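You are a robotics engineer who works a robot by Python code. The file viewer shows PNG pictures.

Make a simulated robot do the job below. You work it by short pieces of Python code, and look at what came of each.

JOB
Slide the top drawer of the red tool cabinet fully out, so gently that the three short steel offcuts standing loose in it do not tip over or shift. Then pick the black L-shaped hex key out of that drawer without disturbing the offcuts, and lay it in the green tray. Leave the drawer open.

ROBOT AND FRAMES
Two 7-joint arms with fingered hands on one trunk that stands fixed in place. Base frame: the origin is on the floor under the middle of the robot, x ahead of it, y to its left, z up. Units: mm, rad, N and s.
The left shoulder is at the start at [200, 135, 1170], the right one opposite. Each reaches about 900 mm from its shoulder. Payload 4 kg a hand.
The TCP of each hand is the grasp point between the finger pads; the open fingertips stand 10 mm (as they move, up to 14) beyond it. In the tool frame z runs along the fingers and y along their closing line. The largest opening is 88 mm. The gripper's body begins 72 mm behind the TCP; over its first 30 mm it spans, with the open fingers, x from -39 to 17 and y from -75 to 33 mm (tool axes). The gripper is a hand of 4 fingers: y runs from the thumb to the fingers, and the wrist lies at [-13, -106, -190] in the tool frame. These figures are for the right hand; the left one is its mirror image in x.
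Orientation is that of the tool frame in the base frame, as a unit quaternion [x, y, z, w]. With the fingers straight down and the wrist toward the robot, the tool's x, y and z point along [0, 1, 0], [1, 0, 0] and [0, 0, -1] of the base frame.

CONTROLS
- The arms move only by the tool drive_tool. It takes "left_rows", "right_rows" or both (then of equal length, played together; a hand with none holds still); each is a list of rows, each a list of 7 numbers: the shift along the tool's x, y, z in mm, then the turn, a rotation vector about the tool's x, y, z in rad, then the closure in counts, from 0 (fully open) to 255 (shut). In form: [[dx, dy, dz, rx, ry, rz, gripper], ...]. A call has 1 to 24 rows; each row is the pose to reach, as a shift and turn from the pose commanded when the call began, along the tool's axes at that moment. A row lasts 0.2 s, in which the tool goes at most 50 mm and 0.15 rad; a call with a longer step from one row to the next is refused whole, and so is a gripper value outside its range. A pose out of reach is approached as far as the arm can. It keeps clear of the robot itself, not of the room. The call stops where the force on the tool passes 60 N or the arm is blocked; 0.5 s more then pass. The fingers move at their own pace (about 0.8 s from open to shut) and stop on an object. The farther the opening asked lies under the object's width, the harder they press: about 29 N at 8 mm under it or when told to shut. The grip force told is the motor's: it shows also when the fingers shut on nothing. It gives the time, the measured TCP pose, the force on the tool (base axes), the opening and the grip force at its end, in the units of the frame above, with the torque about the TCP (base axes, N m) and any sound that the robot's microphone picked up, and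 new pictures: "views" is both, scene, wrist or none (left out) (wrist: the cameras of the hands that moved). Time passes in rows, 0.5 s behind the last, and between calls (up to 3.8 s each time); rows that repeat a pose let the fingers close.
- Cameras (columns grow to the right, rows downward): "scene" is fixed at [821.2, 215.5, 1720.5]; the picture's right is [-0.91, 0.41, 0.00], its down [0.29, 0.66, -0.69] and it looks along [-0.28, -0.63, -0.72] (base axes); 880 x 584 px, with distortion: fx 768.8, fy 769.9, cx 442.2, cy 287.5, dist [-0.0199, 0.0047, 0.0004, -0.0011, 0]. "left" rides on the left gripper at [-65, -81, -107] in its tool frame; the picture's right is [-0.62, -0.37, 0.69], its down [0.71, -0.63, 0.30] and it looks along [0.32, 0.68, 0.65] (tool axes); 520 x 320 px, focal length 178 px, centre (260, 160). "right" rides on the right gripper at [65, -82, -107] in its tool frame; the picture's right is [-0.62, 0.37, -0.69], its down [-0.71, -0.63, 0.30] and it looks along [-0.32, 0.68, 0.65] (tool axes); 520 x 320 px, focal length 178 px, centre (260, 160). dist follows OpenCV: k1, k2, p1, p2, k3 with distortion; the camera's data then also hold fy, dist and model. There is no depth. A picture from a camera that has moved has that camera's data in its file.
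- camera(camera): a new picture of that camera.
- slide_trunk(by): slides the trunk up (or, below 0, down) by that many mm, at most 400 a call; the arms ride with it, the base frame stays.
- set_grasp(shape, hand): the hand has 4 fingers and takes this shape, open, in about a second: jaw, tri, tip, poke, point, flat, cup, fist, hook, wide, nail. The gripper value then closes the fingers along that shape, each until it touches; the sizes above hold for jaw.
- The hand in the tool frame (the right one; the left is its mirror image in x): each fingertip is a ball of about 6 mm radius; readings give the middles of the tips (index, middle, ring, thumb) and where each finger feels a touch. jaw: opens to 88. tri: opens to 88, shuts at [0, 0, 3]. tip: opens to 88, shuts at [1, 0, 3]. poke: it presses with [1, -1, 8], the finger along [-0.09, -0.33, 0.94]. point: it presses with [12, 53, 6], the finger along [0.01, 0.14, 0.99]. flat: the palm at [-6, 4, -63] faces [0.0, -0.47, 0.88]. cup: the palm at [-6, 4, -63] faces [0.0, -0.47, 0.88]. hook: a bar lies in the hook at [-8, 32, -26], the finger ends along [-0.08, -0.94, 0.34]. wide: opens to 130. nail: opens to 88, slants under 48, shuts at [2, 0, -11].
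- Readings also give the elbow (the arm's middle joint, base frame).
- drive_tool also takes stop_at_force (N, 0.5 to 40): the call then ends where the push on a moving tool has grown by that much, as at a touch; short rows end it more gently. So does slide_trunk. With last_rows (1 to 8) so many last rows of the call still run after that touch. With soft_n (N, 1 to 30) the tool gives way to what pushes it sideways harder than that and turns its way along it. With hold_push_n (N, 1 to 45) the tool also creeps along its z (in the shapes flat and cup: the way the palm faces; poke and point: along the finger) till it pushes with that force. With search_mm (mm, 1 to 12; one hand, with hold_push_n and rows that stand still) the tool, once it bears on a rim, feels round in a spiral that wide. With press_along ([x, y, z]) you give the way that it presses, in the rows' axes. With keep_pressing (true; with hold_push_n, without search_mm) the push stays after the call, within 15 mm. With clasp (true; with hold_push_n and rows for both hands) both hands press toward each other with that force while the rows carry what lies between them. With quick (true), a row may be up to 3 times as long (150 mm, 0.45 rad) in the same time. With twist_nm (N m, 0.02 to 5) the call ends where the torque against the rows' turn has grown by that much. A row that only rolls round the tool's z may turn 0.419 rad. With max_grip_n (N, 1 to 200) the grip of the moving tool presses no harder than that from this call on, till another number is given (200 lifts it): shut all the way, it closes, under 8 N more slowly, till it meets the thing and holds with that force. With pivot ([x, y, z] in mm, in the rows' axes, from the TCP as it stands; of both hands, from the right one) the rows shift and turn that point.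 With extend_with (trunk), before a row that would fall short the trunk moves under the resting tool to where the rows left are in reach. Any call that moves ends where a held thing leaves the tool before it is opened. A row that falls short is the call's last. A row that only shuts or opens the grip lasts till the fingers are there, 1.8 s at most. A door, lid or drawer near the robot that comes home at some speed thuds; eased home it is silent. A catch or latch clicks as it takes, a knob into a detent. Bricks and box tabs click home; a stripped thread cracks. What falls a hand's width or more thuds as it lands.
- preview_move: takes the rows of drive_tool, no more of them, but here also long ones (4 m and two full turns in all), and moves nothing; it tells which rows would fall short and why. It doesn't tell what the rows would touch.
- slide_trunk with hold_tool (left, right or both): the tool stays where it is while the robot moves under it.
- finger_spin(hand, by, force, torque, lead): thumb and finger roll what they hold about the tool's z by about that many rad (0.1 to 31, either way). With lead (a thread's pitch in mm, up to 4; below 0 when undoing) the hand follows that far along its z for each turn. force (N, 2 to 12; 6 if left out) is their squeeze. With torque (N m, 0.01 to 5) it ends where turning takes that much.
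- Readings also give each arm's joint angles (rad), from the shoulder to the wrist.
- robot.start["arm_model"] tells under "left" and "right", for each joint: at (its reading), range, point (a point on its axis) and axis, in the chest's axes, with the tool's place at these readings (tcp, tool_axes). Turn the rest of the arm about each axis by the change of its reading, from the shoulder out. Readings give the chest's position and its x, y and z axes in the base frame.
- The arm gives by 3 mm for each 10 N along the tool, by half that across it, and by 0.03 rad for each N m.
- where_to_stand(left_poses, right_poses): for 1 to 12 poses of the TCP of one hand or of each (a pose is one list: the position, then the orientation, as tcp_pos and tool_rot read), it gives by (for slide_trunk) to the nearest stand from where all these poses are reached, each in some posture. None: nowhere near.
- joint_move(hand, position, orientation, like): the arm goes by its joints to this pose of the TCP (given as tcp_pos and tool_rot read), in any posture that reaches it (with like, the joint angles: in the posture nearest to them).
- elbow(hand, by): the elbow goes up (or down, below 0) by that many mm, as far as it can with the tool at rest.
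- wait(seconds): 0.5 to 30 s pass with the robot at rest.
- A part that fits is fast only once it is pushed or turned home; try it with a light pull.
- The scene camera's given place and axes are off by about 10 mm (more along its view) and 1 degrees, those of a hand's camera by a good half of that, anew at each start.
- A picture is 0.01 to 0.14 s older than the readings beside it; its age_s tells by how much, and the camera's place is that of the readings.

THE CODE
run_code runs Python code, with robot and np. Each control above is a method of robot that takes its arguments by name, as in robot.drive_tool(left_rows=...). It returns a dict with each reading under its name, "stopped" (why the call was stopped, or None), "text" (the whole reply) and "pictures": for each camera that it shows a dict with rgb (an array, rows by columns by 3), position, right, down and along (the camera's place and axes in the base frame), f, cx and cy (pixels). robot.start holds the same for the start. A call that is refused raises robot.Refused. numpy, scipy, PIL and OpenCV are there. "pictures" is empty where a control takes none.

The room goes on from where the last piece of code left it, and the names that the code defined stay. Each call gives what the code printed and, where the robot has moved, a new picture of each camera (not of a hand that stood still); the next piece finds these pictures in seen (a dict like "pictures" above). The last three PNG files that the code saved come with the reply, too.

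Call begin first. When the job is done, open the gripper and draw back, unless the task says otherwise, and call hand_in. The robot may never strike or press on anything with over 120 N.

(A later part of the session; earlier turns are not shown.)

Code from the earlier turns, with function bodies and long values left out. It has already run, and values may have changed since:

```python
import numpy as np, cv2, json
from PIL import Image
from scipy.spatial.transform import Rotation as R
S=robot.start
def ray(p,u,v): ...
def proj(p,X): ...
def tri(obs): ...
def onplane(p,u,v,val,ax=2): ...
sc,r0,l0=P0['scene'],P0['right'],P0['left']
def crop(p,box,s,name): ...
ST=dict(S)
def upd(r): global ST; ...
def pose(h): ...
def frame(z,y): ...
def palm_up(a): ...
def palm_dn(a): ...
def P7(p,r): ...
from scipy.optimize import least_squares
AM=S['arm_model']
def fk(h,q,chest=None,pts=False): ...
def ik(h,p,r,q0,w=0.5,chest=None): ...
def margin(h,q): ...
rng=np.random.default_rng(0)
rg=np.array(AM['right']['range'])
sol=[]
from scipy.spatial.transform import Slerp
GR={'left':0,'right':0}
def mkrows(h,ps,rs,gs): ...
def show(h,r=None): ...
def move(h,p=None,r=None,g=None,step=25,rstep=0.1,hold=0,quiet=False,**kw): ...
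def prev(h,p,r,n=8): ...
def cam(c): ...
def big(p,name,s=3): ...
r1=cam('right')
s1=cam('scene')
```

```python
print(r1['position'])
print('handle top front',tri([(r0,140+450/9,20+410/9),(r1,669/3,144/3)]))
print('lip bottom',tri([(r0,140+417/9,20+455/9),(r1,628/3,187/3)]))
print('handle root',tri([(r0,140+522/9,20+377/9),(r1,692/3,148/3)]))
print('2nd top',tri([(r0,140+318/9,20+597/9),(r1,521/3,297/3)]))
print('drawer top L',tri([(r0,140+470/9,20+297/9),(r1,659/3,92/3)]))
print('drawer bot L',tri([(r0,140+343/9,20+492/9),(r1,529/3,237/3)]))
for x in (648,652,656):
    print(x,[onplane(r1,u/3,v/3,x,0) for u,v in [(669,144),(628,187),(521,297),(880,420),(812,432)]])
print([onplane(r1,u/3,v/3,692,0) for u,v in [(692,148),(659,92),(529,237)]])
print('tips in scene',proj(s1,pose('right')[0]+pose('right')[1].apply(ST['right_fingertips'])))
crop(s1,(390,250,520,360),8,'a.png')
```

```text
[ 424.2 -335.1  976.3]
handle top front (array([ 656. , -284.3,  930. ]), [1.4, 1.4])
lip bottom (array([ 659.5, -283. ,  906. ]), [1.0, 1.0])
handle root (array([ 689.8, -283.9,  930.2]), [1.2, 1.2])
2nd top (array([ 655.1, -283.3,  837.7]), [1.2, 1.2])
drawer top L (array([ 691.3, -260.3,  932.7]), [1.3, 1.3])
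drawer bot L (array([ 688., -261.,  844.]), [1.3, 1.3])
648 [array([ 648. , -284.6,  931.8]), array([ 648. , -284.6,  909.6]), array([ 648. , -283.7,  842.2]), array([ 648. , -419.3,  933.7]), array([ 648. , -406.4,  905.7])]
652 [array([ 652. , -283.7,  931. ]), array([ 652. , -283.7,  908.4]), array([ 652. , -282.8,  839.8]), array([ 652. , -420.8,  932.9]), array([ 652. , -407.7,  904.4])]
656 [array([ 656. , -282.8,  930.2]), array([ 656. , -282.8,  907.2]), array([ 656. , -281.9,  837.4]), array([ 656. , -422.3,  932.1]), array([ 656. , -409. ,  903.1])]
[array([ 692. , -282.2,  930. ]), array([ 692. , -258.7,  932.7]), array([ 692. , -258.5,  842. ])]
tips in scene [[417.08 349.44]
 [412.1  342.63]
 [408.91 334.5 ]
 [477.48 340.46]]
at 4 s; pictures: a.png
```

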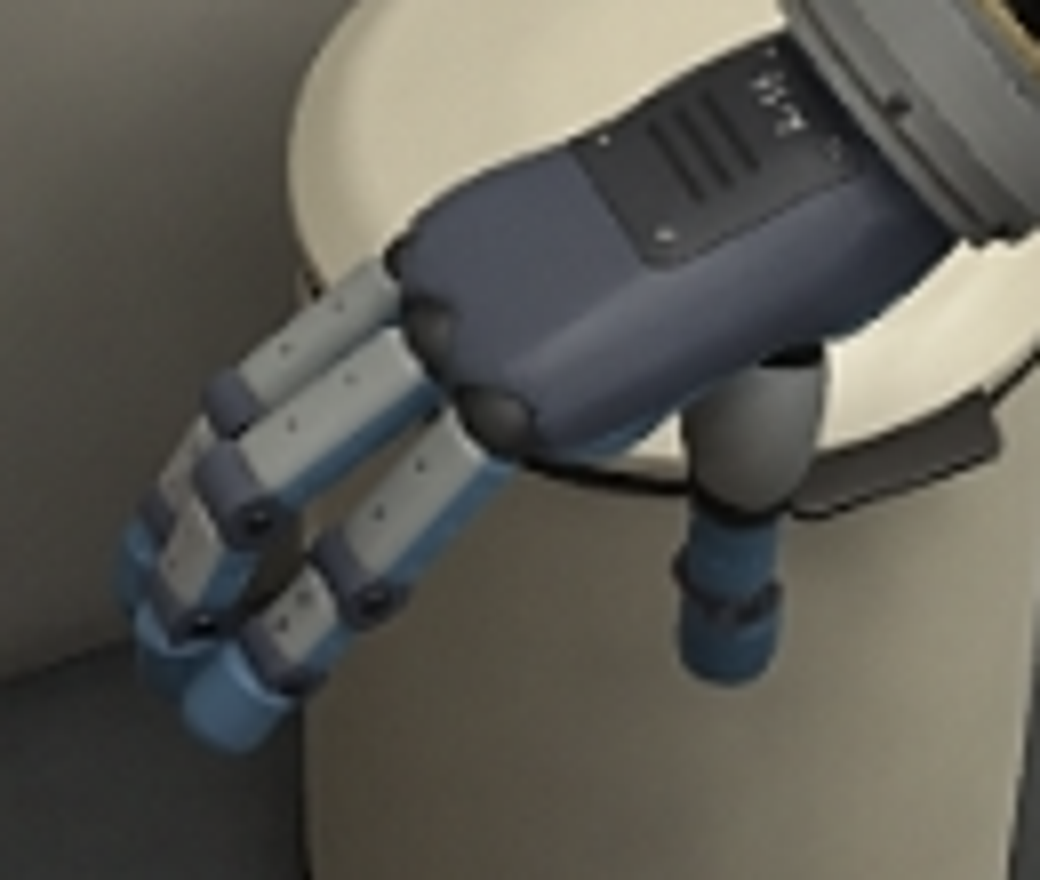

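```python
CAL=[]  # (3D point, scene pixel)
tp=pose('right')[0]+pose('right')[1].apply(ST['right_fingertips'])
CAL+=[(tp[0],(390+235/8,250+708/8)),(tp[3],(390+728/8,250+645/8))]
move('right',[430,-560,980],palm_dn(75))
q0=np.array(ST['right_joint angles']);print(q0)
q1,e=ik('right',np.array([480,-590,930.]),palm_up(0),np.array([1.1,1.16,-0.4,1.7,1.65,1.2,0.45]));print(q1,e)
for t in np.linspace(0,1,9):
    p,r,J=fk('right',q0+(q1-q0)*t,pts=True);print(p.round(),(p+r.apply([65,-82,-107])).round(),J[3].round(),J[5].round())
```

```text
right t 6.4 p [ 426.2 -558.4  976.2] q [0.702, 0.7, 0.094, 0.094] F [-0.4, 0.9, 0.1] T [0.0, 0.01, 0.03] w 87.5 gf 0.0 stop None
[ 0.95  0.85 -0.59  1.96  1.63  1.29 -2.62]
[ 1.07  1.05 -0.39  1.85  1.73  1.19  0.39] 0.0003651872699166003
[ 427. -558.  977.] [ 320. -493. 1059.] [ 353. -385. 1384.] [ 275. -570. 1132.]
[ 433. -549.  971.] [ 341. -489. 1072.] [ 353. -391. 1376.] [ 277. -572. 1121.]
[ 442. -544.  967.] [ 363. -497. 1086.] [ 353. -398. 1368.] [ 279. -574. 1109.]
[ 452. -543.  965.] [ 381. -517. 1095.] [ 353. -404. 1360.] [ 281. -575. 1097.]
[ 461. -546.  963.] [ 394. -545. 1097.] [ 352. -410. 1351.] [ 283. -576. 1085.]
[ 470. -554.  960.] [ 400. -578. 1090.] [ 351. -416. 1343.] [ 285. -577. 1073.]
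[ 476. -565.  953.] [ 398. -610. 1072.] [ 350. -421. 1335.] [ 287. -577. 1060.]
[ 480. -578.  944.] [ 388. -637. 1046.] [ 349. -427. 1326.] [ 289. -578. 1048.]
[ 480. -590.  930.] [ 373. -655. 1012.] [ 347. -432. 1317.] [ 290. -577. 1036.]
at 6 s; pictures: scene, right
```

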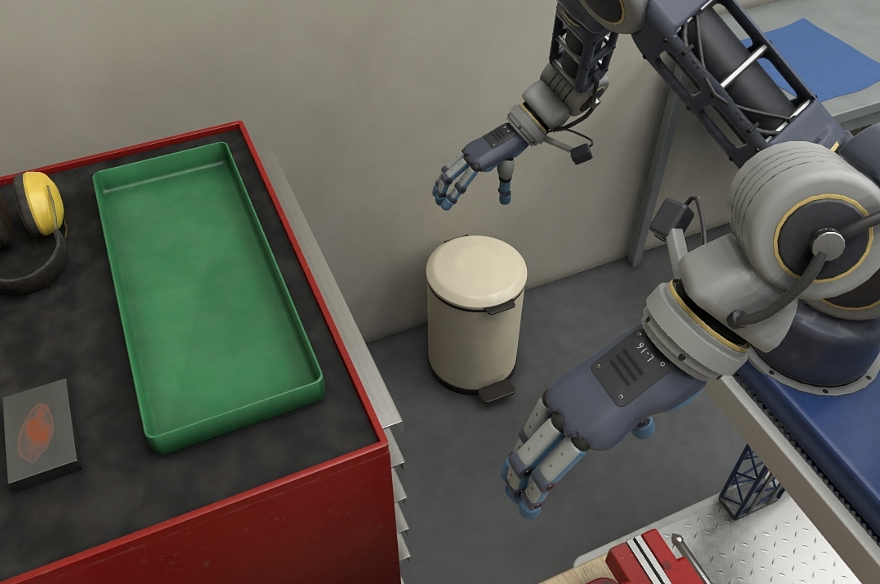

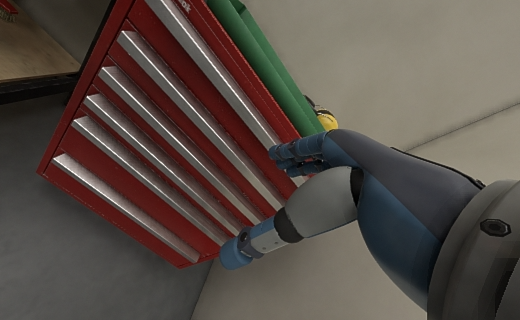

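```python
def tips(h='right'): return pose(h)[0]+pose(h)[1].apply(ST[h+'_fingertips'])
s2=cam('scene');TP2=tips();crop(s2,(410,120,540,230),8,'b.png')
r=upd(robot.joint_move(hand='right',position=[480,-590,930],orientation=list(map(float,palm_up(0).as_quat())),like=list(map(float,q1))))
print(r['text'])
s3=cam('scene');TP3=tips();print(proj(s3,TP3));crop(s3,(400,130,560,260),7,'a.png')
```

```text
time_s: 10.5
left_tcp_pos: [618.7, -9.8, 1239.5]
left_tool_rot: [0.707, 0.707, -0.001, -0.001]
left_force: [-0.3, 0.2, -0.9]
left_wrist_torque: [0.02, 0.01, -0.01]
left_gripper_width: 87.4
left_grasp_force: 0.1
left_shape: jaw
left_fingertips: [[-5.7, 49.5, 1.7], [9.3, 50.3, 2.8], [23.6, 50.6, -0.5], [-1.2, -49.9, 0.6]]
left_joint angles: [-0.356, -0.014, 0.04, 2.018, -0.44, 0.576, 0.7]
left_elbow: [231.2, 119.7, 1529.0]
right_tcp_pos: [479.7, -590.0, 929.3]
right_tool_rot: [-0.498, 0.501, -0.5, 0.501]
right_force: [-0.5, 0.1, -0.8]
right_wrist_torque: [0.01, 0.0, -0.01]
right_gripper_width: 87.5
right_grasp_force: 0.0
right_shape: jaw
right_fingertips: [[4.6, 48.7, 2.0], [-9.6, 49.7, 3.1], [-22.6, 49.8, 0.4], [-0.3, -50.5, 0.9]]
right_joint angles: [1.1, 1.047, -0.349, 1.847, 1.71, 1.164, 0.386]
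right_elbow: [339.5, -434.4, 1320.8]
trunk travel left (down, up): [-625.0, 145.0]
chest position: [202.2, -1.1, 1168.6]
chest axes: [[1.0, 0.0, -0.0012], [0.0, 1.0, 0.0006], [0.0012, -0.0006, 1.0]]
[[429.53 255.57]
 [432.47 261.94]
 [437.38 266.8 ]
 [430.73 208.81]]
at 10 s; pictures: scene, right, b.png, a.png
```

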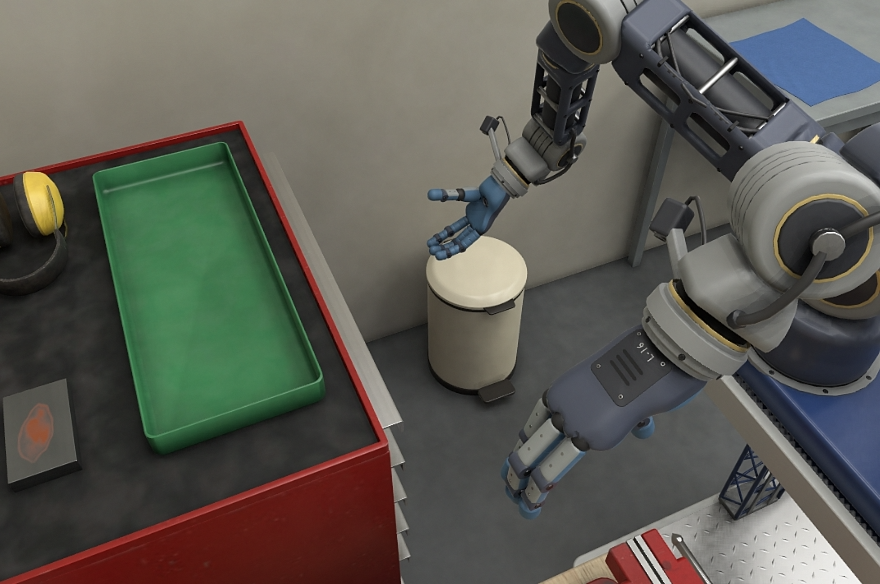

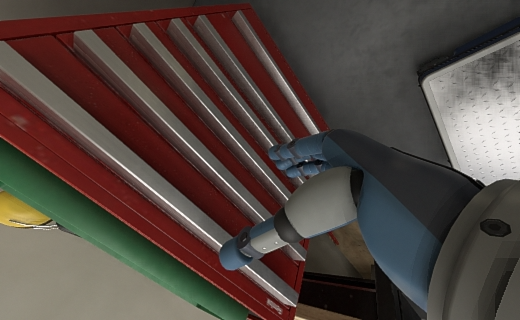

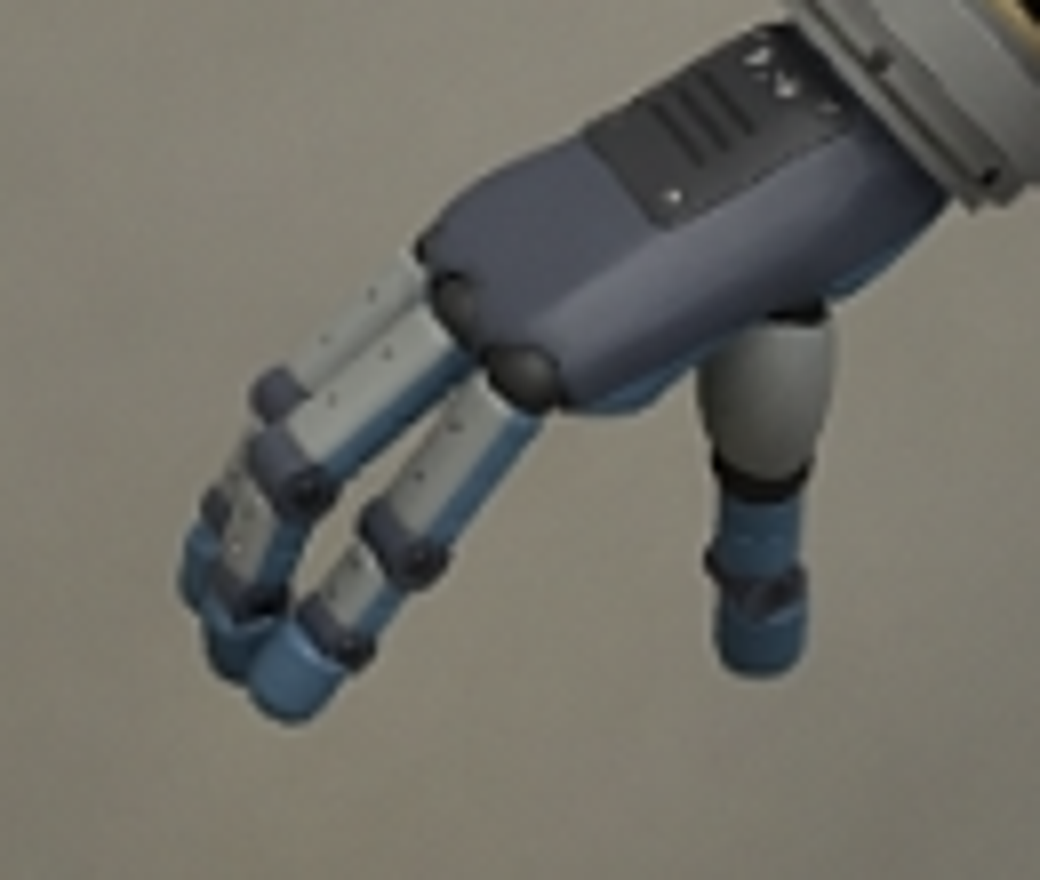

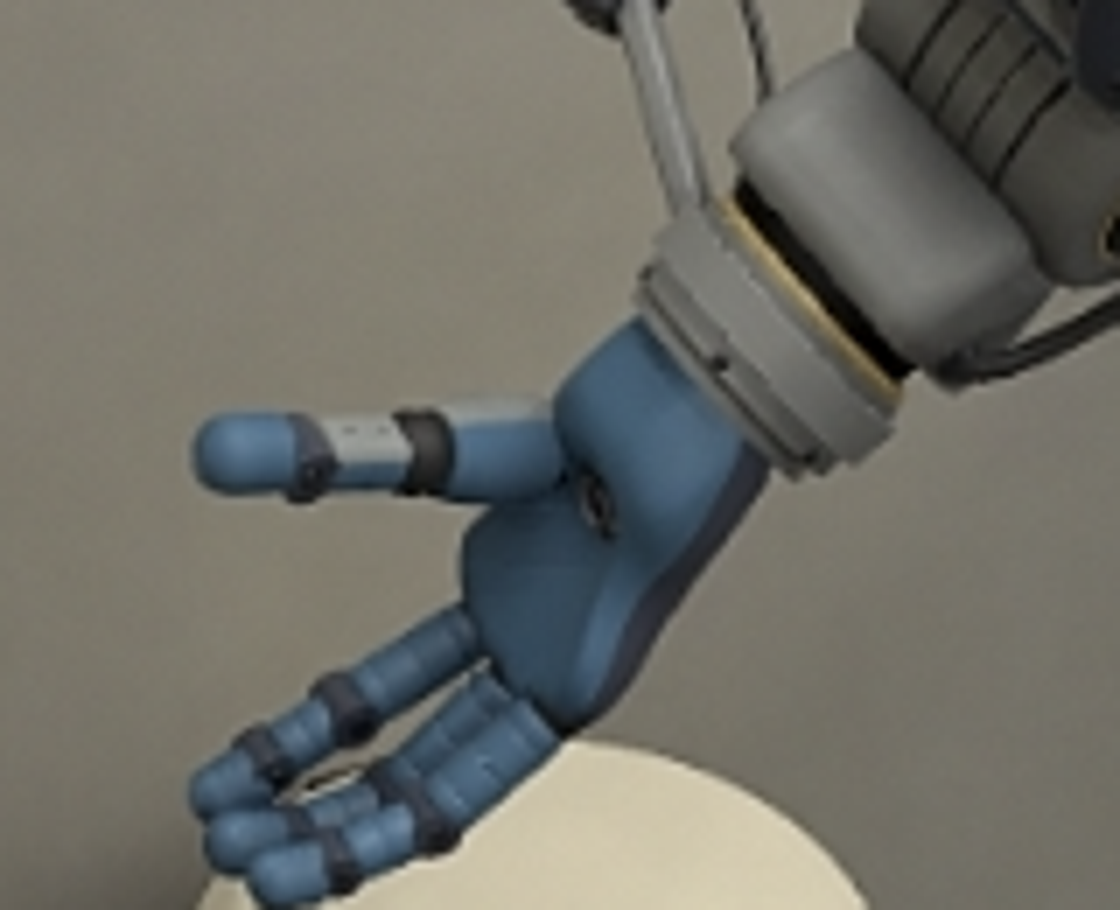

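```python
CAL+=[(TP2[0],(410+295/8,120+682/8)),(TP2[3],(410+760/8,120+638/8))]
CAL+=[(TP3[3],(400+230/7,130+453/7)),(TP3[0],(400+222/7,130+790/7)),(TP3[1],(400+238/7,130+842/7)),(TP3[2],(400+282/7,130+874/7))]
for X,uv in CAL: print(np.array(uv)-proj(sc,X)[0])
r3=cam('right')
for g in (100,170,230):
    move('right',g=g,hold=2);print(ST['right_fingertips'])
s4=cam('scene');crop(s4,(400,130,560,260),7,'a.png');big(cam('right'),'b.png')
```

```text
[  2.29 -10.94]
[ 3.52 -9.83]
[  2.02 -13.2 ]
[  3.54 -12.41]
[  2.12 -14.1 ]
[  2.19 -12.72]
[  1.53 -11.66]
[  2.91 -11.95]
right t 12.4 p [ 479.7 -589.8  929.3] q [-0.499, 0.499, -0.5, 0.501] F [0.8, 0.4, -0.7] T [0.02, -0.01, -0.03] w 53.6 gf 0.1 stop None
[[5.4, 32.0, 3.8], [-9.1, 32.7, 2.8], [-23.1, 32.6, -0.1], [0.0, -32.8, 2.8]]
right t 13.8 p [ 479.7 -589.8  929.3] q [-0.498, 0.5, -0.501, 0.501] F [-0.2, 0.3, 0.3] T [0.04, 0.0, -0.01] w 28.9 gf 0.0 stop None
[[4.9, 20.8, 2.9], [-9.0, 21.1, 3.5], [-23.6, 20.0, 0.3], [-0.1, -20.9, 1.5]]
right t 15.5 p [ 479.7 -589.8  929.3] q [-0.499, 0.5, -0.5, 0.501] F [0.1, -1.1, 0.7] T [-0.01, 0.03, 0.01] w 6.8 gf 0.1 stop None
[[4.9, 10.3, 2.6], [-9.3, 10.1, 2.8], [-22.2, 10.9, -0.1], [-0.2, -10.4, 2.1]]
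at 16 s; pictures: scene, right, a.png, b.png
```

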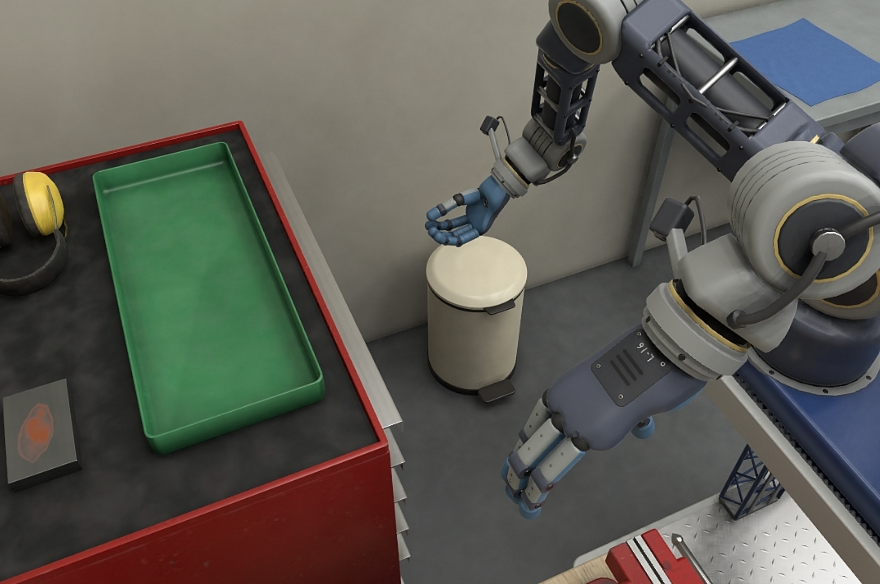

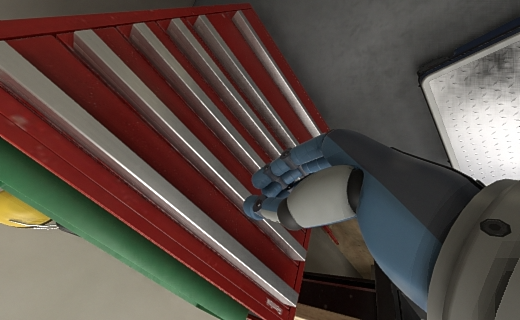

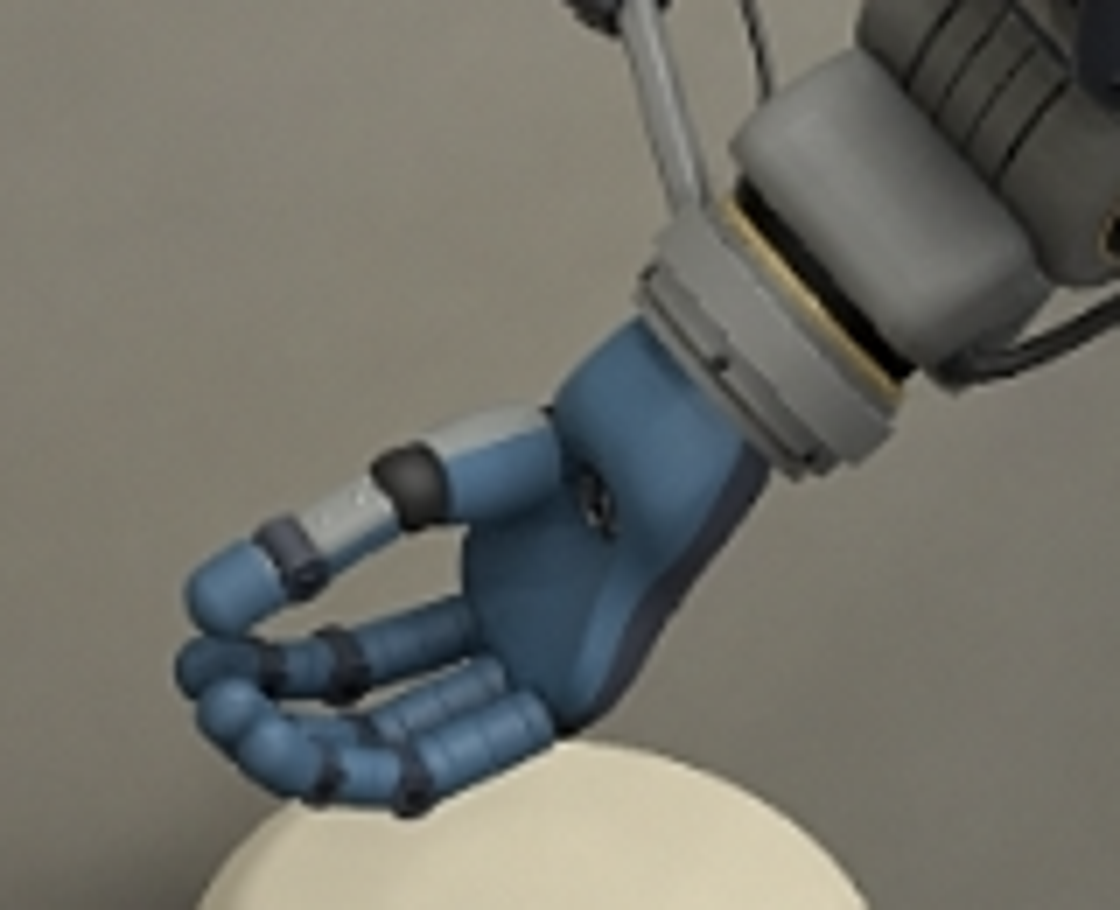

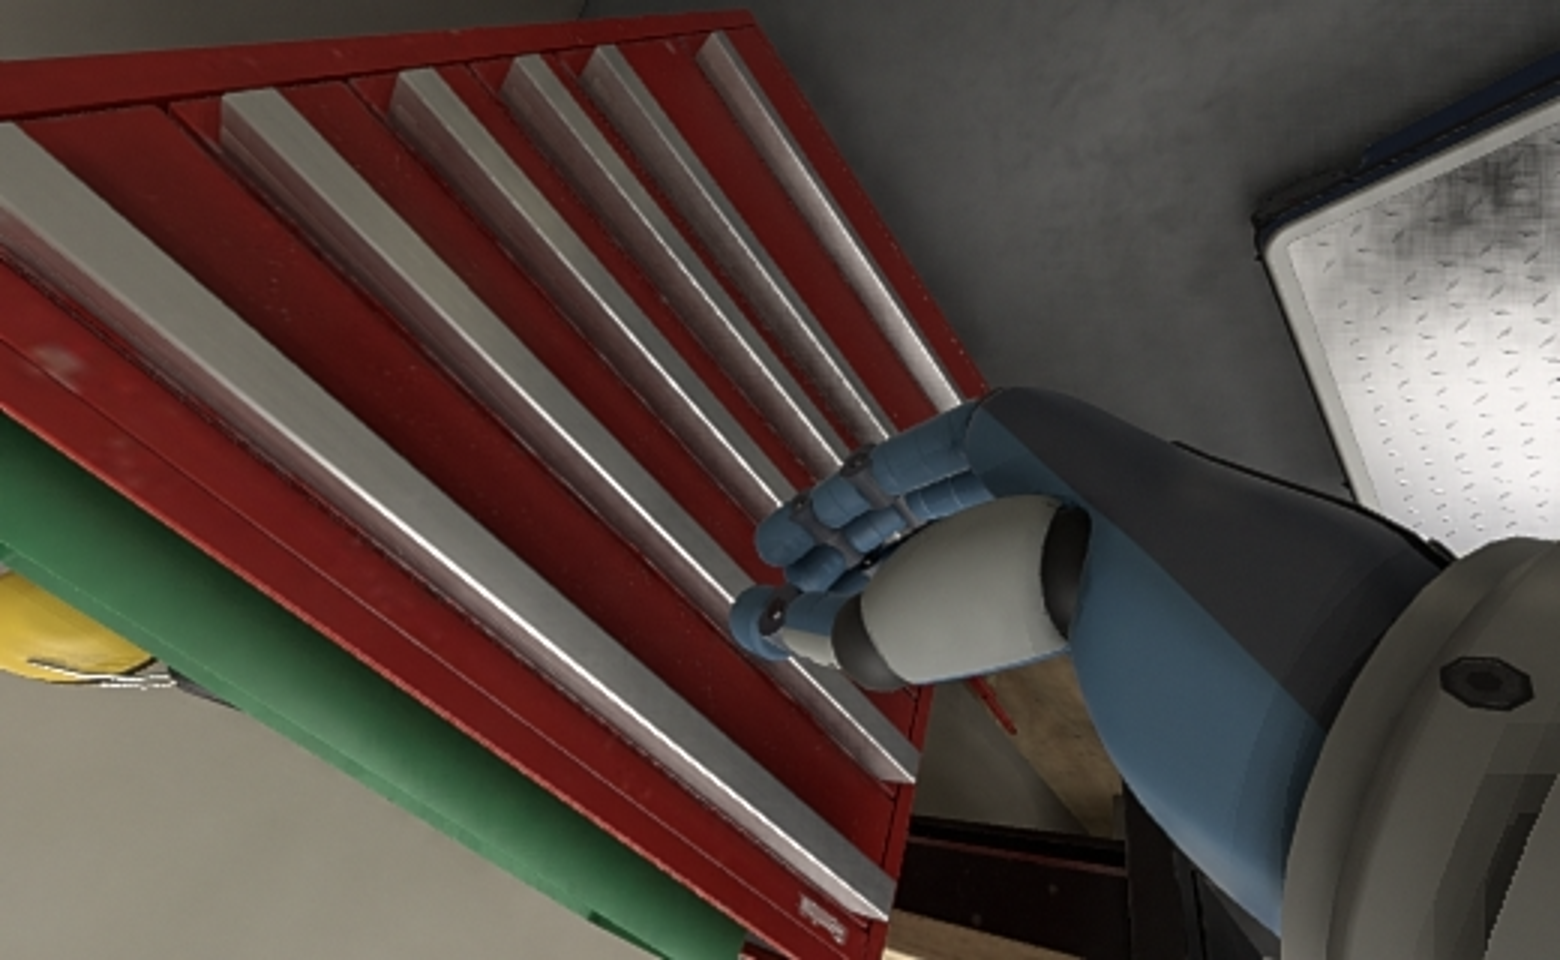

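```python
print(tri([(r0,140+450/9,20+410/9),(r1,669/3,144/3),(r3,888/3,920/3)]))
print([onplane(r3,u/3,v/3,655,0) for u,v in [(400,527),(680,755),(888,920),(18,124),(895,882),(223,95)]])
CMD={'right':(np.array([480,-590,930.]),palm_up(0))}
move('right',[620,-580,919],palm_up(0),g=255,step=20)
print(ST['right_fingertips'])
r=move('right',[660,-580,919],palm_up(0),step=2,stop_at_force=2.5)
print(r['text'])
```

```text
(array([ 651.5, -284.4,  929.1]), [4.2, 2.1, 5.5])
[array([ 655. , -668.4,  921.8]), array([ 655. , -483.2,  923.2]), array([ 655. , -274.4,  922.7]), array([ 655. , -858.4,  896. ]), array([ 655. , -274.8,  900.1]), array([ 655. , -859. ,  825.6])]
right t 17.6 p [ 621.4 -581.   919.4] q [-0.498, 0.501, -0.501, 0.5] F [0.0, 1.0, 0.4] T [0.0, 0.03, -0.02] w 0.1 gf 28.2 stop None
[[5.1, 0.4, 2.5], [-10.2, 3.6, 3.3], [-23.5, 1.7, 0.9], [-2.3, 1.6, 0.3]]
right t 21.3 p [ 645.8 -579.5  918.8] q [0.503, -0.498, 0.501, -0.498] F [0.1, -0.1, 0.5] T [-0.03, 0.01, 0.0] w 0.1 gf 29.0 stop stopped in row 16 (right hand): the force on the tool changed by as much as was asked; the commanded pose now lies on the row's line, as far along as the tool got
time_s: 21.3
left_tcp_pos: [618.6, -9.7, 1239.6]
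left_tool_rot: [0.707, 0.707, -0.001, -0.001]
left_force: [-0.1, 0.5, 0.2]
left_wrist_torque: [-0.02, -0.03, 0.01]
left_gripper_width: 87.4
left_grasp_force: 0.1
left_shape: jaw
left_fingertips: [[-5.7, 49.5, 1.7], [9.3, 50.3, 2.8], [23.6, 50.6, -0.5], [-1.2, -49.9, 0.6]]
left_joint angles: [-0.356, -0.014, 0.04, 2.019, -0.44, 0.576, 0.7]
left_elbow: [227.4, 124.7, 1529.9]
right_tcp_pos: [645.8, -579.5, 918.8]
right_tool_rot: [0.503, -0.498, 0.501, -0.498]
right_force: [0.1, -0.1, 0.5]
right_wrist_torque: [-0.03, 0.01, 0.0]
right_gripper_width: 0.1
right_grasp_force: 29.0
right_shape: jaw
right_fingertips: [[4.8, -4.7, 1.7], [-8.1, -3.7, 0.5], [-23.5, 1.7, 0.9], [0.2, 13.8, -5.3]]
right_joint angles: [0.871, 1.11, -0.232, 1.63, 1.864, 0.932, 0.567]
right_elbow: [413.9, -400.5, 1297.3]
right joints allow a turn about the tool's z of: [2.269, -1.047]
trunk travel left (down, up): [-625.0, 145.0]
chest position: [202.3, -1.0, 1168.5]
chest axes: [[1.0, 0.0, -0.0013], [0.0, 1.0, 0.0005], [0.0013, -0.0005, 1.0]]
stopped in row 16 (right hand): the force on the tool changed by as much as was asked; the commanded pose now lies on the row's line, as far along as the tool got
at 21 s; pictures: scene, right
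```

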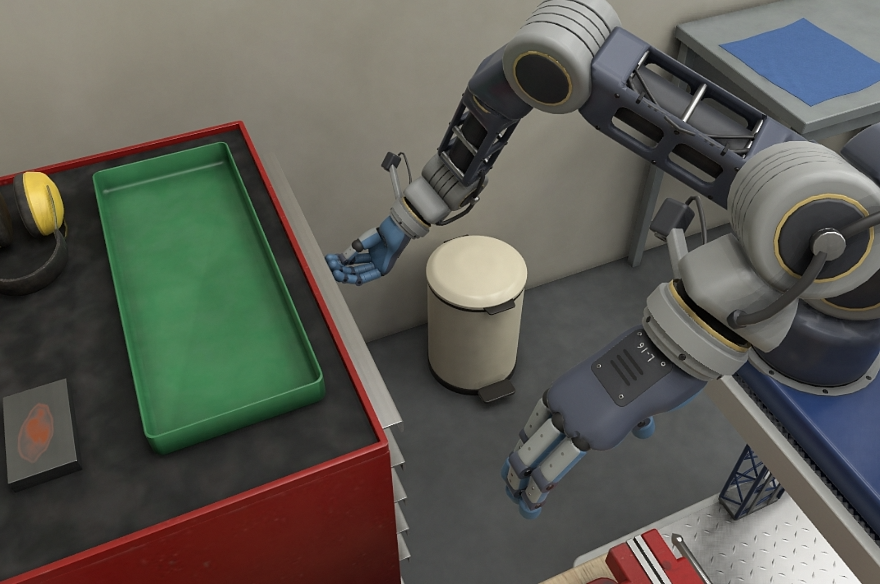

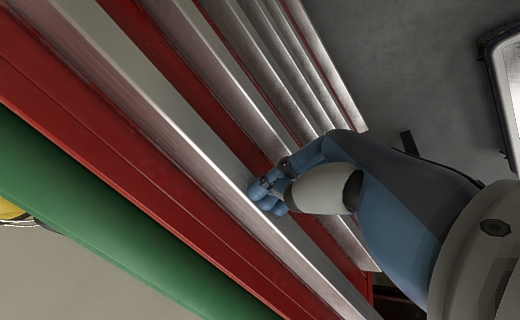

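```python
move('right',[625,-580,919],palm_up(0),step=8)
move('right',g=60,hold=3)
move('right',g=225,hold=3);print(ST['right_fingertips'])
move('right',[634,-580,926],palm_up(0),step=5)
r=move('right',[656,-580,926],palm_up(0),step=1,stop_at_force=2.5)
print([l for l in r['text'].split('\n') if l.startswith('right')]);print(tips())
big(cam('right'),'b.png')
```

```text
right t 24.4 p [ 626.2 -579.   918.8] q [-0.499, 0.501, -0.5, 0.5] F [-0.3, -0.5, -0.5] T [0.04, -0.01, 0.03] w 0.1 gf 29.2 stop None
right t 26.1 p [ 626.4 -578.9  918.7] q [-0.499, 0.501, -0.5, 0.5] F [-0.2, -0.8, 0.4] T [-0.01, -0.01, 0.01] w 69.0 gf 0.0 stop None
right t 28.0 p [ 626.4 -578.9  918.7] q [-0.5, 0.5, -0.5, 0.5] F [-0.4, -0.4, 0.2] T [-0.02, 0.0, -0.01] w 10.9 gf 0.1 stop None
[[5.1, 10.7, 2.6], [-8.6, 10.1, 2.8], [-23.6, 12.5, 0.4], [-0.4, -11.4, 2.0]]
right t 29.0 p [ 633.4 -581.6  927.6] q [-0.5, 0.5, -0.5, 0.501] F [0.6, -0.3, 1.2] T [0.01, 0.02, 0.02] w 11.7 gf 0.2 stop None
right t 32.5 p [ 645.8 -580.4  925. ] q [-0.499, 0.501, -0.499, 0.5] F [-2.7, 1.0, 0.6] T [0.01, 0.02, -0.03] w 9.9 gf 0.1 stop stopped in row 15 (right hand): the force on the tool changed by as much as was asked; the commanded pose now lies on the row's line, as far along as the tool got
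['right_tcp_pos: [645.8, -580.4, 925.0]', 'right_tool_rot: [-0.499, 0.501, -0.499, 0.5]', 'right_force: [-2.7, 1.0, 0.6]', 'right_wrist_torque: [0.01, 0.02, -0.03]', 'right_gripper_width: 9.9', 'right_grasp_force: 0.1', 'right_shape: jaw', 'right_fingertips: [[5.7, 10.4, 3.9], [-9.5, 11.3, 3.4], [-23.6, 12.5, 0.4], [0.0, -11.7, 2.2]]', 'right_touch: [[8.8, 11.2, 9.7], -, -, -]', 'right_joint angles: [0.878, 1.098, -0.23, 1.634, 1.845, 0.934, 0.585]', 'right_elbow: [408.7, -398.9, 1302.3]', "right joints allow a turn about the tool's z of: [2.269, -1.047]"]
[[ 649.68 -586.07  914.58]
 [ 649.2  -570.87  913.73]
 [ 646.21 -556.76  912.57]
 [ 648.01 -580.44  936.7 ]]
at 33 s; pictures: scene, right, b.png
```

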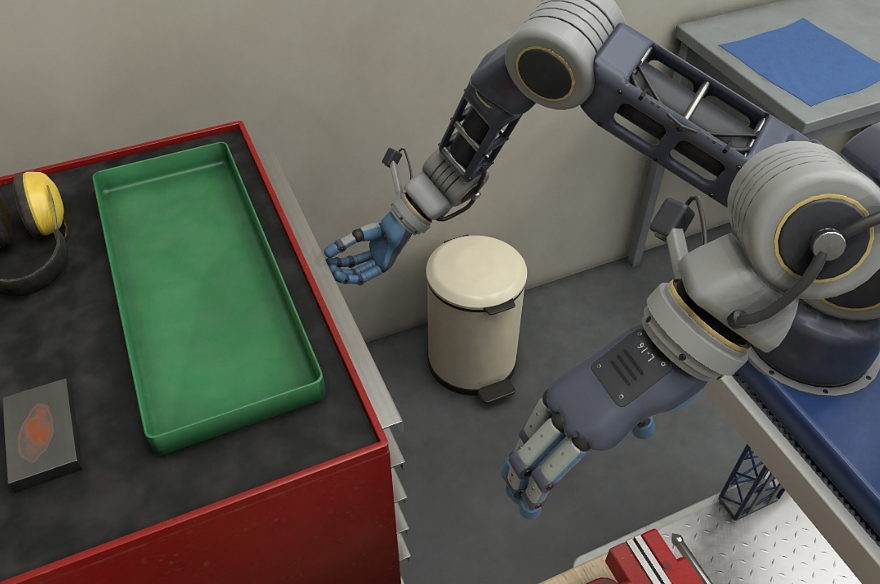

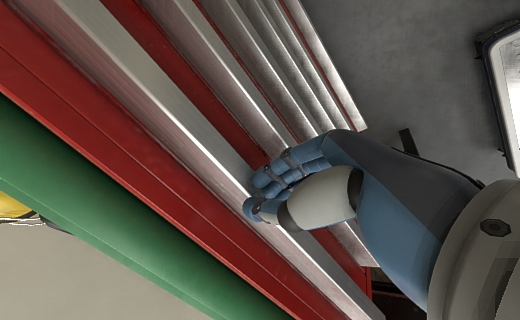

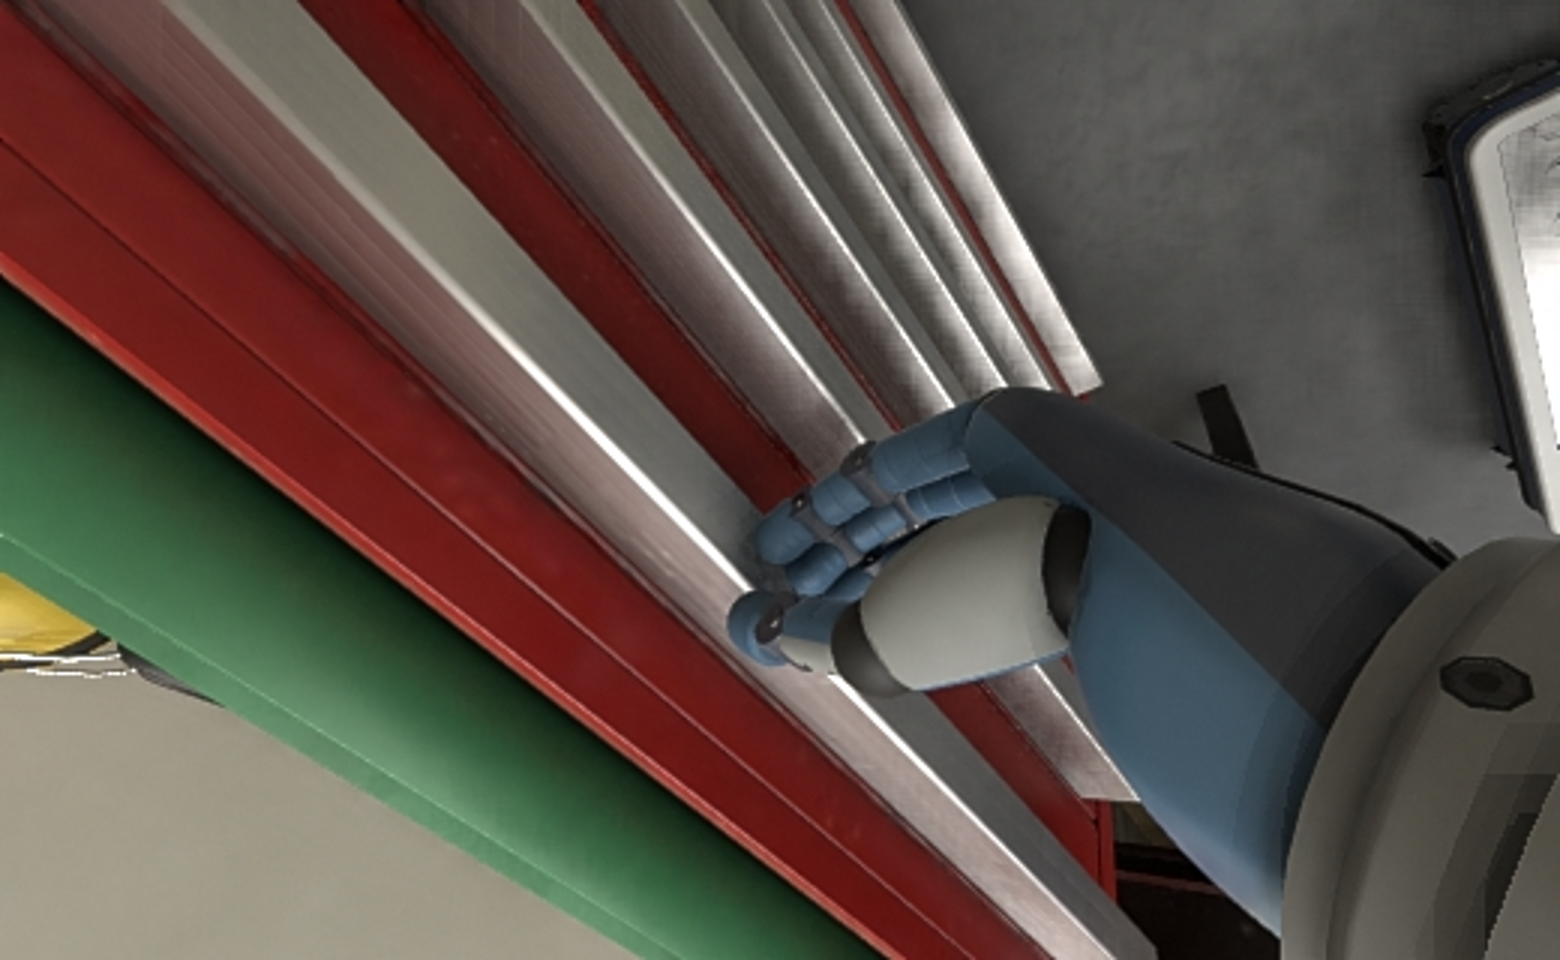

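```python
r4=cam('right')
print([onplane(r4,u/3,v/3,655.5,0) for u,v in [(600,440),(700,445),(300,160),(400,110),(1000,840),(1120,900)]])
print([onplane(r4,u/3,v/3,927) for u,v in [(560,512),(200,168)]])
CMD={}
def sync(h): CMD[h]=pose(h)
def drive(h,ps,rs,gs,**kw):
    if h not in CMD: sync(h)
    p0,r0_=CMD[h]
    rows=[[float(x) for x in np.r_[r0_.inv().apply(np.array(p)-p0),(r0_.inv()*r).as_rotvec(),g]] for p,r,g in zip(ps,rs,gs)]
    res=upd(robot.drive_tool(**{h+'_rows':rows},**kw));GR[h]=gs[-1]
    if res['stopped'] or any(k in kw for k in('soft_n','hold_push_n')): sync(h)
    else: CMD[h]=(np.array(ps[-1],float),rs[-1])
    return res
def move(h,p=None,r=None,g=None,step=25,rstep=0.1,hold=0,quiet=False,**kw):
    if h not in CMD: sync(h)
    p=CMD[h][0] if p is None else np.array(p,float); r=CMD[h][1] if r is None else r
    if g is not None: GR[h]=g
    while True:
        p0,r0_=CMD[h]
        n=int(max(1,np.ceil(np.linalg.norm(p-p0)/step-1e-6),np.ceil((r*r0_.inv()).magnitude()/rstep-1e-6)))
        m=min(n,24-hold);ts=np.arange(1,m+1)/n
        sl=Slerp([0,1],R.concatenate([r0_,r]))
        ps=[p0+(p-p0)*t for t in ts];rs=[sl(t) for t in ts]
        if m==n: ps+=[ps[-1]]*hold;rs+=[rs[-1]]*hold
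        res=drive(h,ps,rs,[GR[h]]*len(ps),**kw)
        if res['stopped'] or m==n: break
        if np.linalg.norm(pose(h)[0]-ps[-1])>15: print('fell short');break
    if not quiet: show(h)
    return res
def rt(r,h='right'):
    print('\n'.join(l for l in r['text'].split('\n') if not l.startswith('left' if h=='right' else 'right') and not l.startswith(('chest','trunk'))))
sync('right')
move('right',[625,-580,920],palm_up(0),step=7)
move('right',[625,-580,916],palm_up(-12),g=110,hold=3)
print(tips())
r=move('right',[668,-580,916],step=2.5,stop_at_force=3)
rt(r);print(tips())
big(cam('right'),'b.png');crop(cam('scene'),(280,190,440,320),7,'a.png')
```

```text
[array([ 655.5, -637.2,  921.7]), array([ 655.5, -615.9,  897.2]), array([ 655.5, -717.6,  925.5]), array([ 655.5, -723.4,  895.8]), array([ 655.5, -426.7,  920.6]), array([ 655.5, -310.9,  895.1])]
[array([ 687.8, -628.1,  927. ]), array([ 683.2, -737.2,  927. ])]
right t 33.8 p [ 624.7 -577.8  920.2] q [-0.5, 0.5, -0.499, 0.501] F [1.0, -0.6, 0.0] T [0.01, -0.02, -0.01] w 10.2 gf 0.1 stop None
right t 35.0 p [ 623.6 -580.1  914.9] q [0.445, -0.447, 0.549, -0.548] F [-1.0, 0.7, 0.6] T [0.02, -0.06, 0.02] w 50.4 gf 0.0 stop None
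[[ 634.06 -585.49  885.21]
 [ 633.53 -571.29  886.02]
 [ 630.29 -557.18  884.13]
 [ 618.97 -579.63  946.93]]
right t 39.0 p [ 667.1 -580.   917.2] q [-0.446, 0.446, -0.548, 0.549] F [-0.3, -0.3, -0.3] T [0.01, 0.0, 0.03] w 50.4 gf 0.1 stop None
time_s: 39.0
right_tcp_pos: [667.1, -580.0, 917.2]
right_tool_rot: [-0.446, 0.446, -0.548, 0.549]
right_force: [-0.3, -0.3, -0.3]
right_wrist_torque: [0.01, 0.0, 0.03]
right_gripper_width: 50.4
right_grasp_force: 0.1
right_shape: jaw
right_fingertips: [[5.4, 31.2, 4.2], [-8.8, 30.3, 3.8], [-22.9, 31.5, 0.2], [-0.5, -32.3, 2.0]]
right_joint angles: [0.941, 1.208, -0.127, 1.555, 1.972, 1.052, 0.442]
right_elbow: [403.0, -421.0, 1263.6]
right joints allow a turn about the tool's z of: [1.571, -3.316]
[[ 677.58 -585.36  887.51]
 [ 676.99 -571.16  888.32]
 [ 673.7  -557.07  886.42]
 [ 662.47 -579.53  949.23]]
at 39 s; pictures: scene, right, b.png, a.png
```

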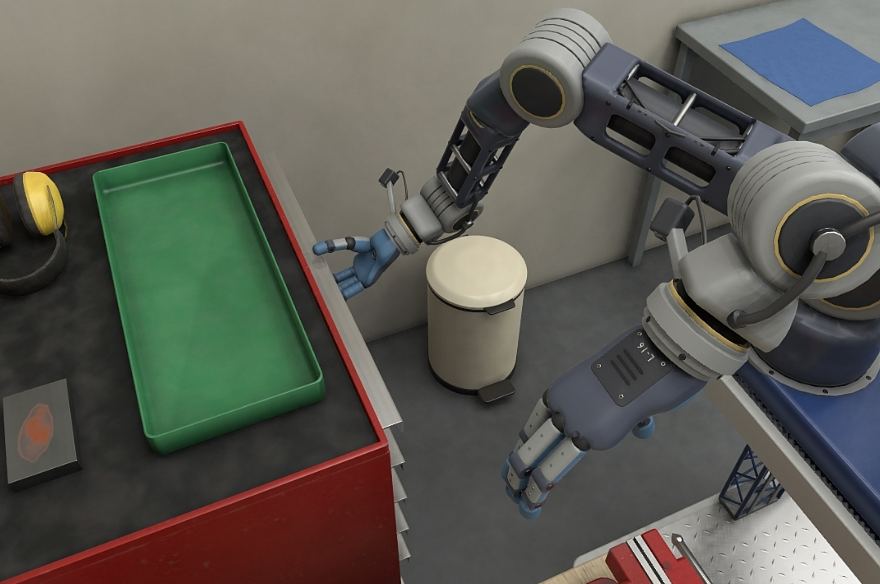

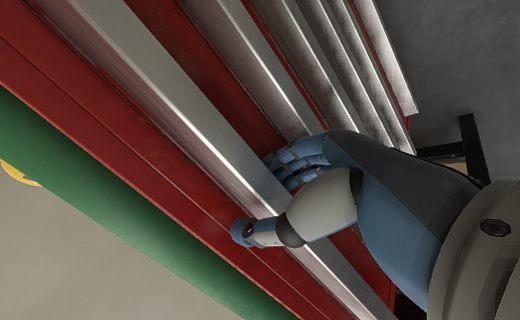

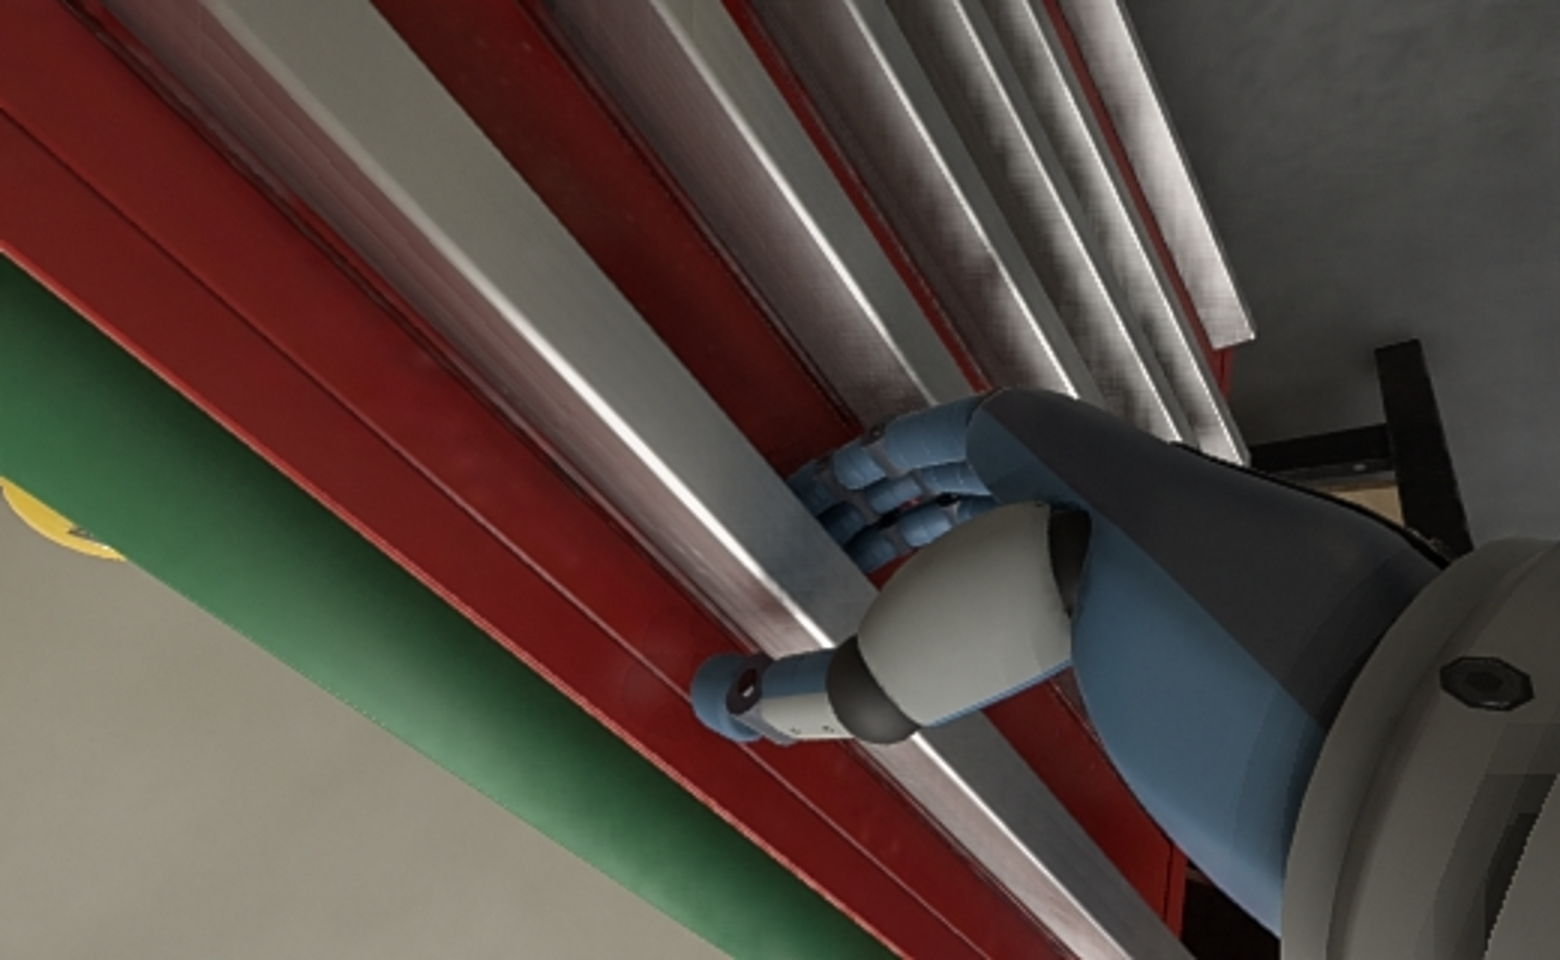

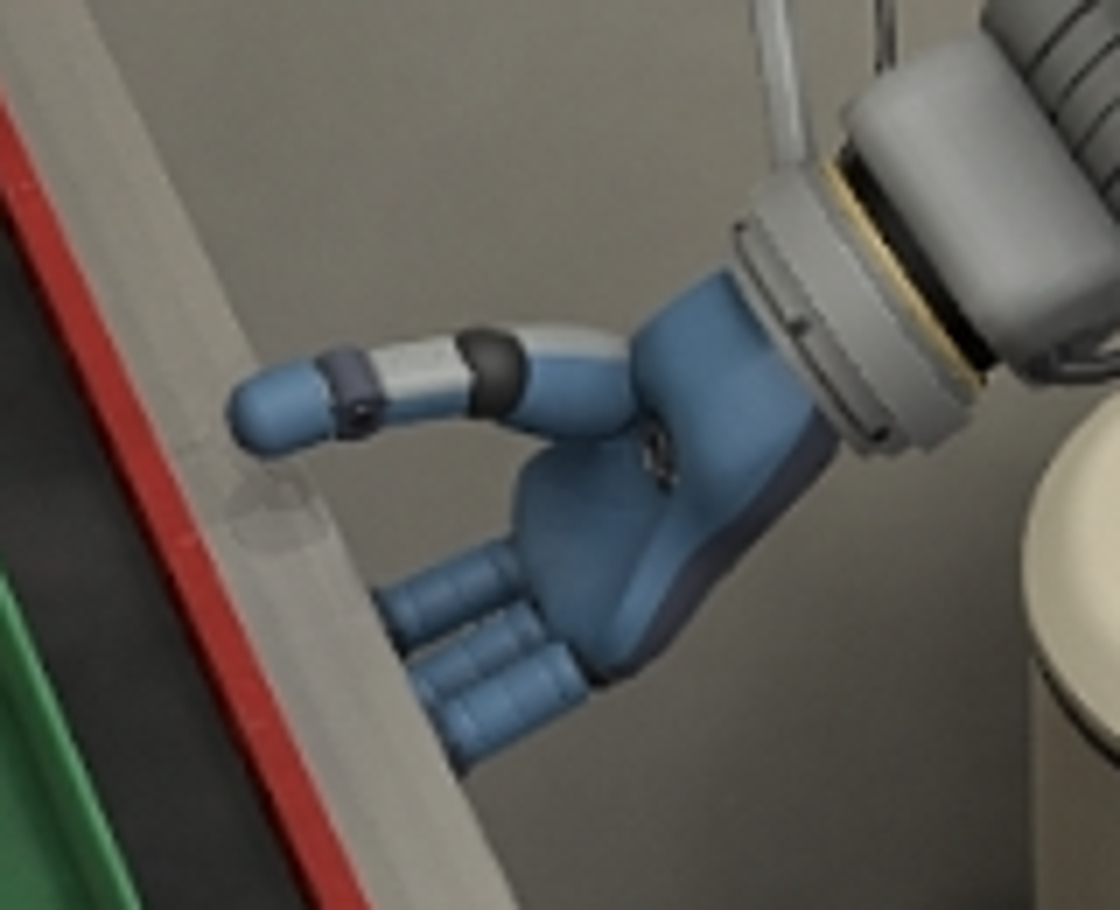

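```python
CAL+=[(tips()[3],(280+268/7,190+412/7))]
prev('left',[520,230,1280],pose('left')[1])
move('left',[520,230,1280],step=20)
move('right',[670,-580,915],step=2)
for g in (150,175,195):
    r=move('right',g=g,hold=2,max_grip_n=10);print(tips().round(1).tolist(),r.get('right_touch'))
```

```text
every row is in reach
left fingertips at the last pose, as now bent (base frame): [[568.0, 227.0, 1279.0], [569.0, 241.0, 1278.0], [569.0, 255.0, 1281.0], [469.0, 232.0, 1280.0]]
left t 42.9 p [ 520.1  233.4 1282.4] q [0.707, 0.707, -0.001, -0.001] F [0.5, 0.9, -0.4] T [-0.01, -0.01, -0.02] w 87.4 gf 0.0 stop None
right t 43.5 p [ 667.7 -579.5  915.6] q [0.445, -0.446, 0.549, -0.549] F [0.3, 0.1, 0.0] T [-0.01, -0.01, -0.02] w 50.4 gf 0.0 stop None
right t 44.9 p [ 667.6 -579.2  915.5] q [-0.446, 0.446, -0.549, 0.549] F [-0.6, 0.3, -0.2] T [-0.03, 0.03, 0.01] w 36.1 gf 0.1 stop None
[[675.0, -584.9, 892.4], [675.2, -569.6, 893.1], [672.8, -555.8, 890.4], [665.0, -579.6, 939.9]] None
right t 46.3 p [ 667.6 -579.3  915.5] q [-0.446, 0.446, -0.549, 0.549] F [0.3, -0.9, -0.1] T [0.02, 0.03, -0.02] w 28.2 gf 0.1 stop None
[[674.6, -583.8, 897.2], [674.3, -570.5, 896.3], [672.5, -556.5, 896.4], [665.3, -578.5, 935.7]] None
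right t 47.8 p [ 667.4 -579.3  915.4] q [0.445, -0.446, 0.549, -0.549] F [-0.4, 1.0, 0.4] T [-0.03, -0.03, 0.0] w 20.0 gf 0.1 stop None
[[673.1, -583.7, 900.4], [673.6, -569.8, 900.5], [671.6, -556.6, 899.0], [665.7, -579.2, 935.1]] [None, None, None, [-0.5, -12.6, 2.0]]
at 48 s; pictures: scene, right, left
```

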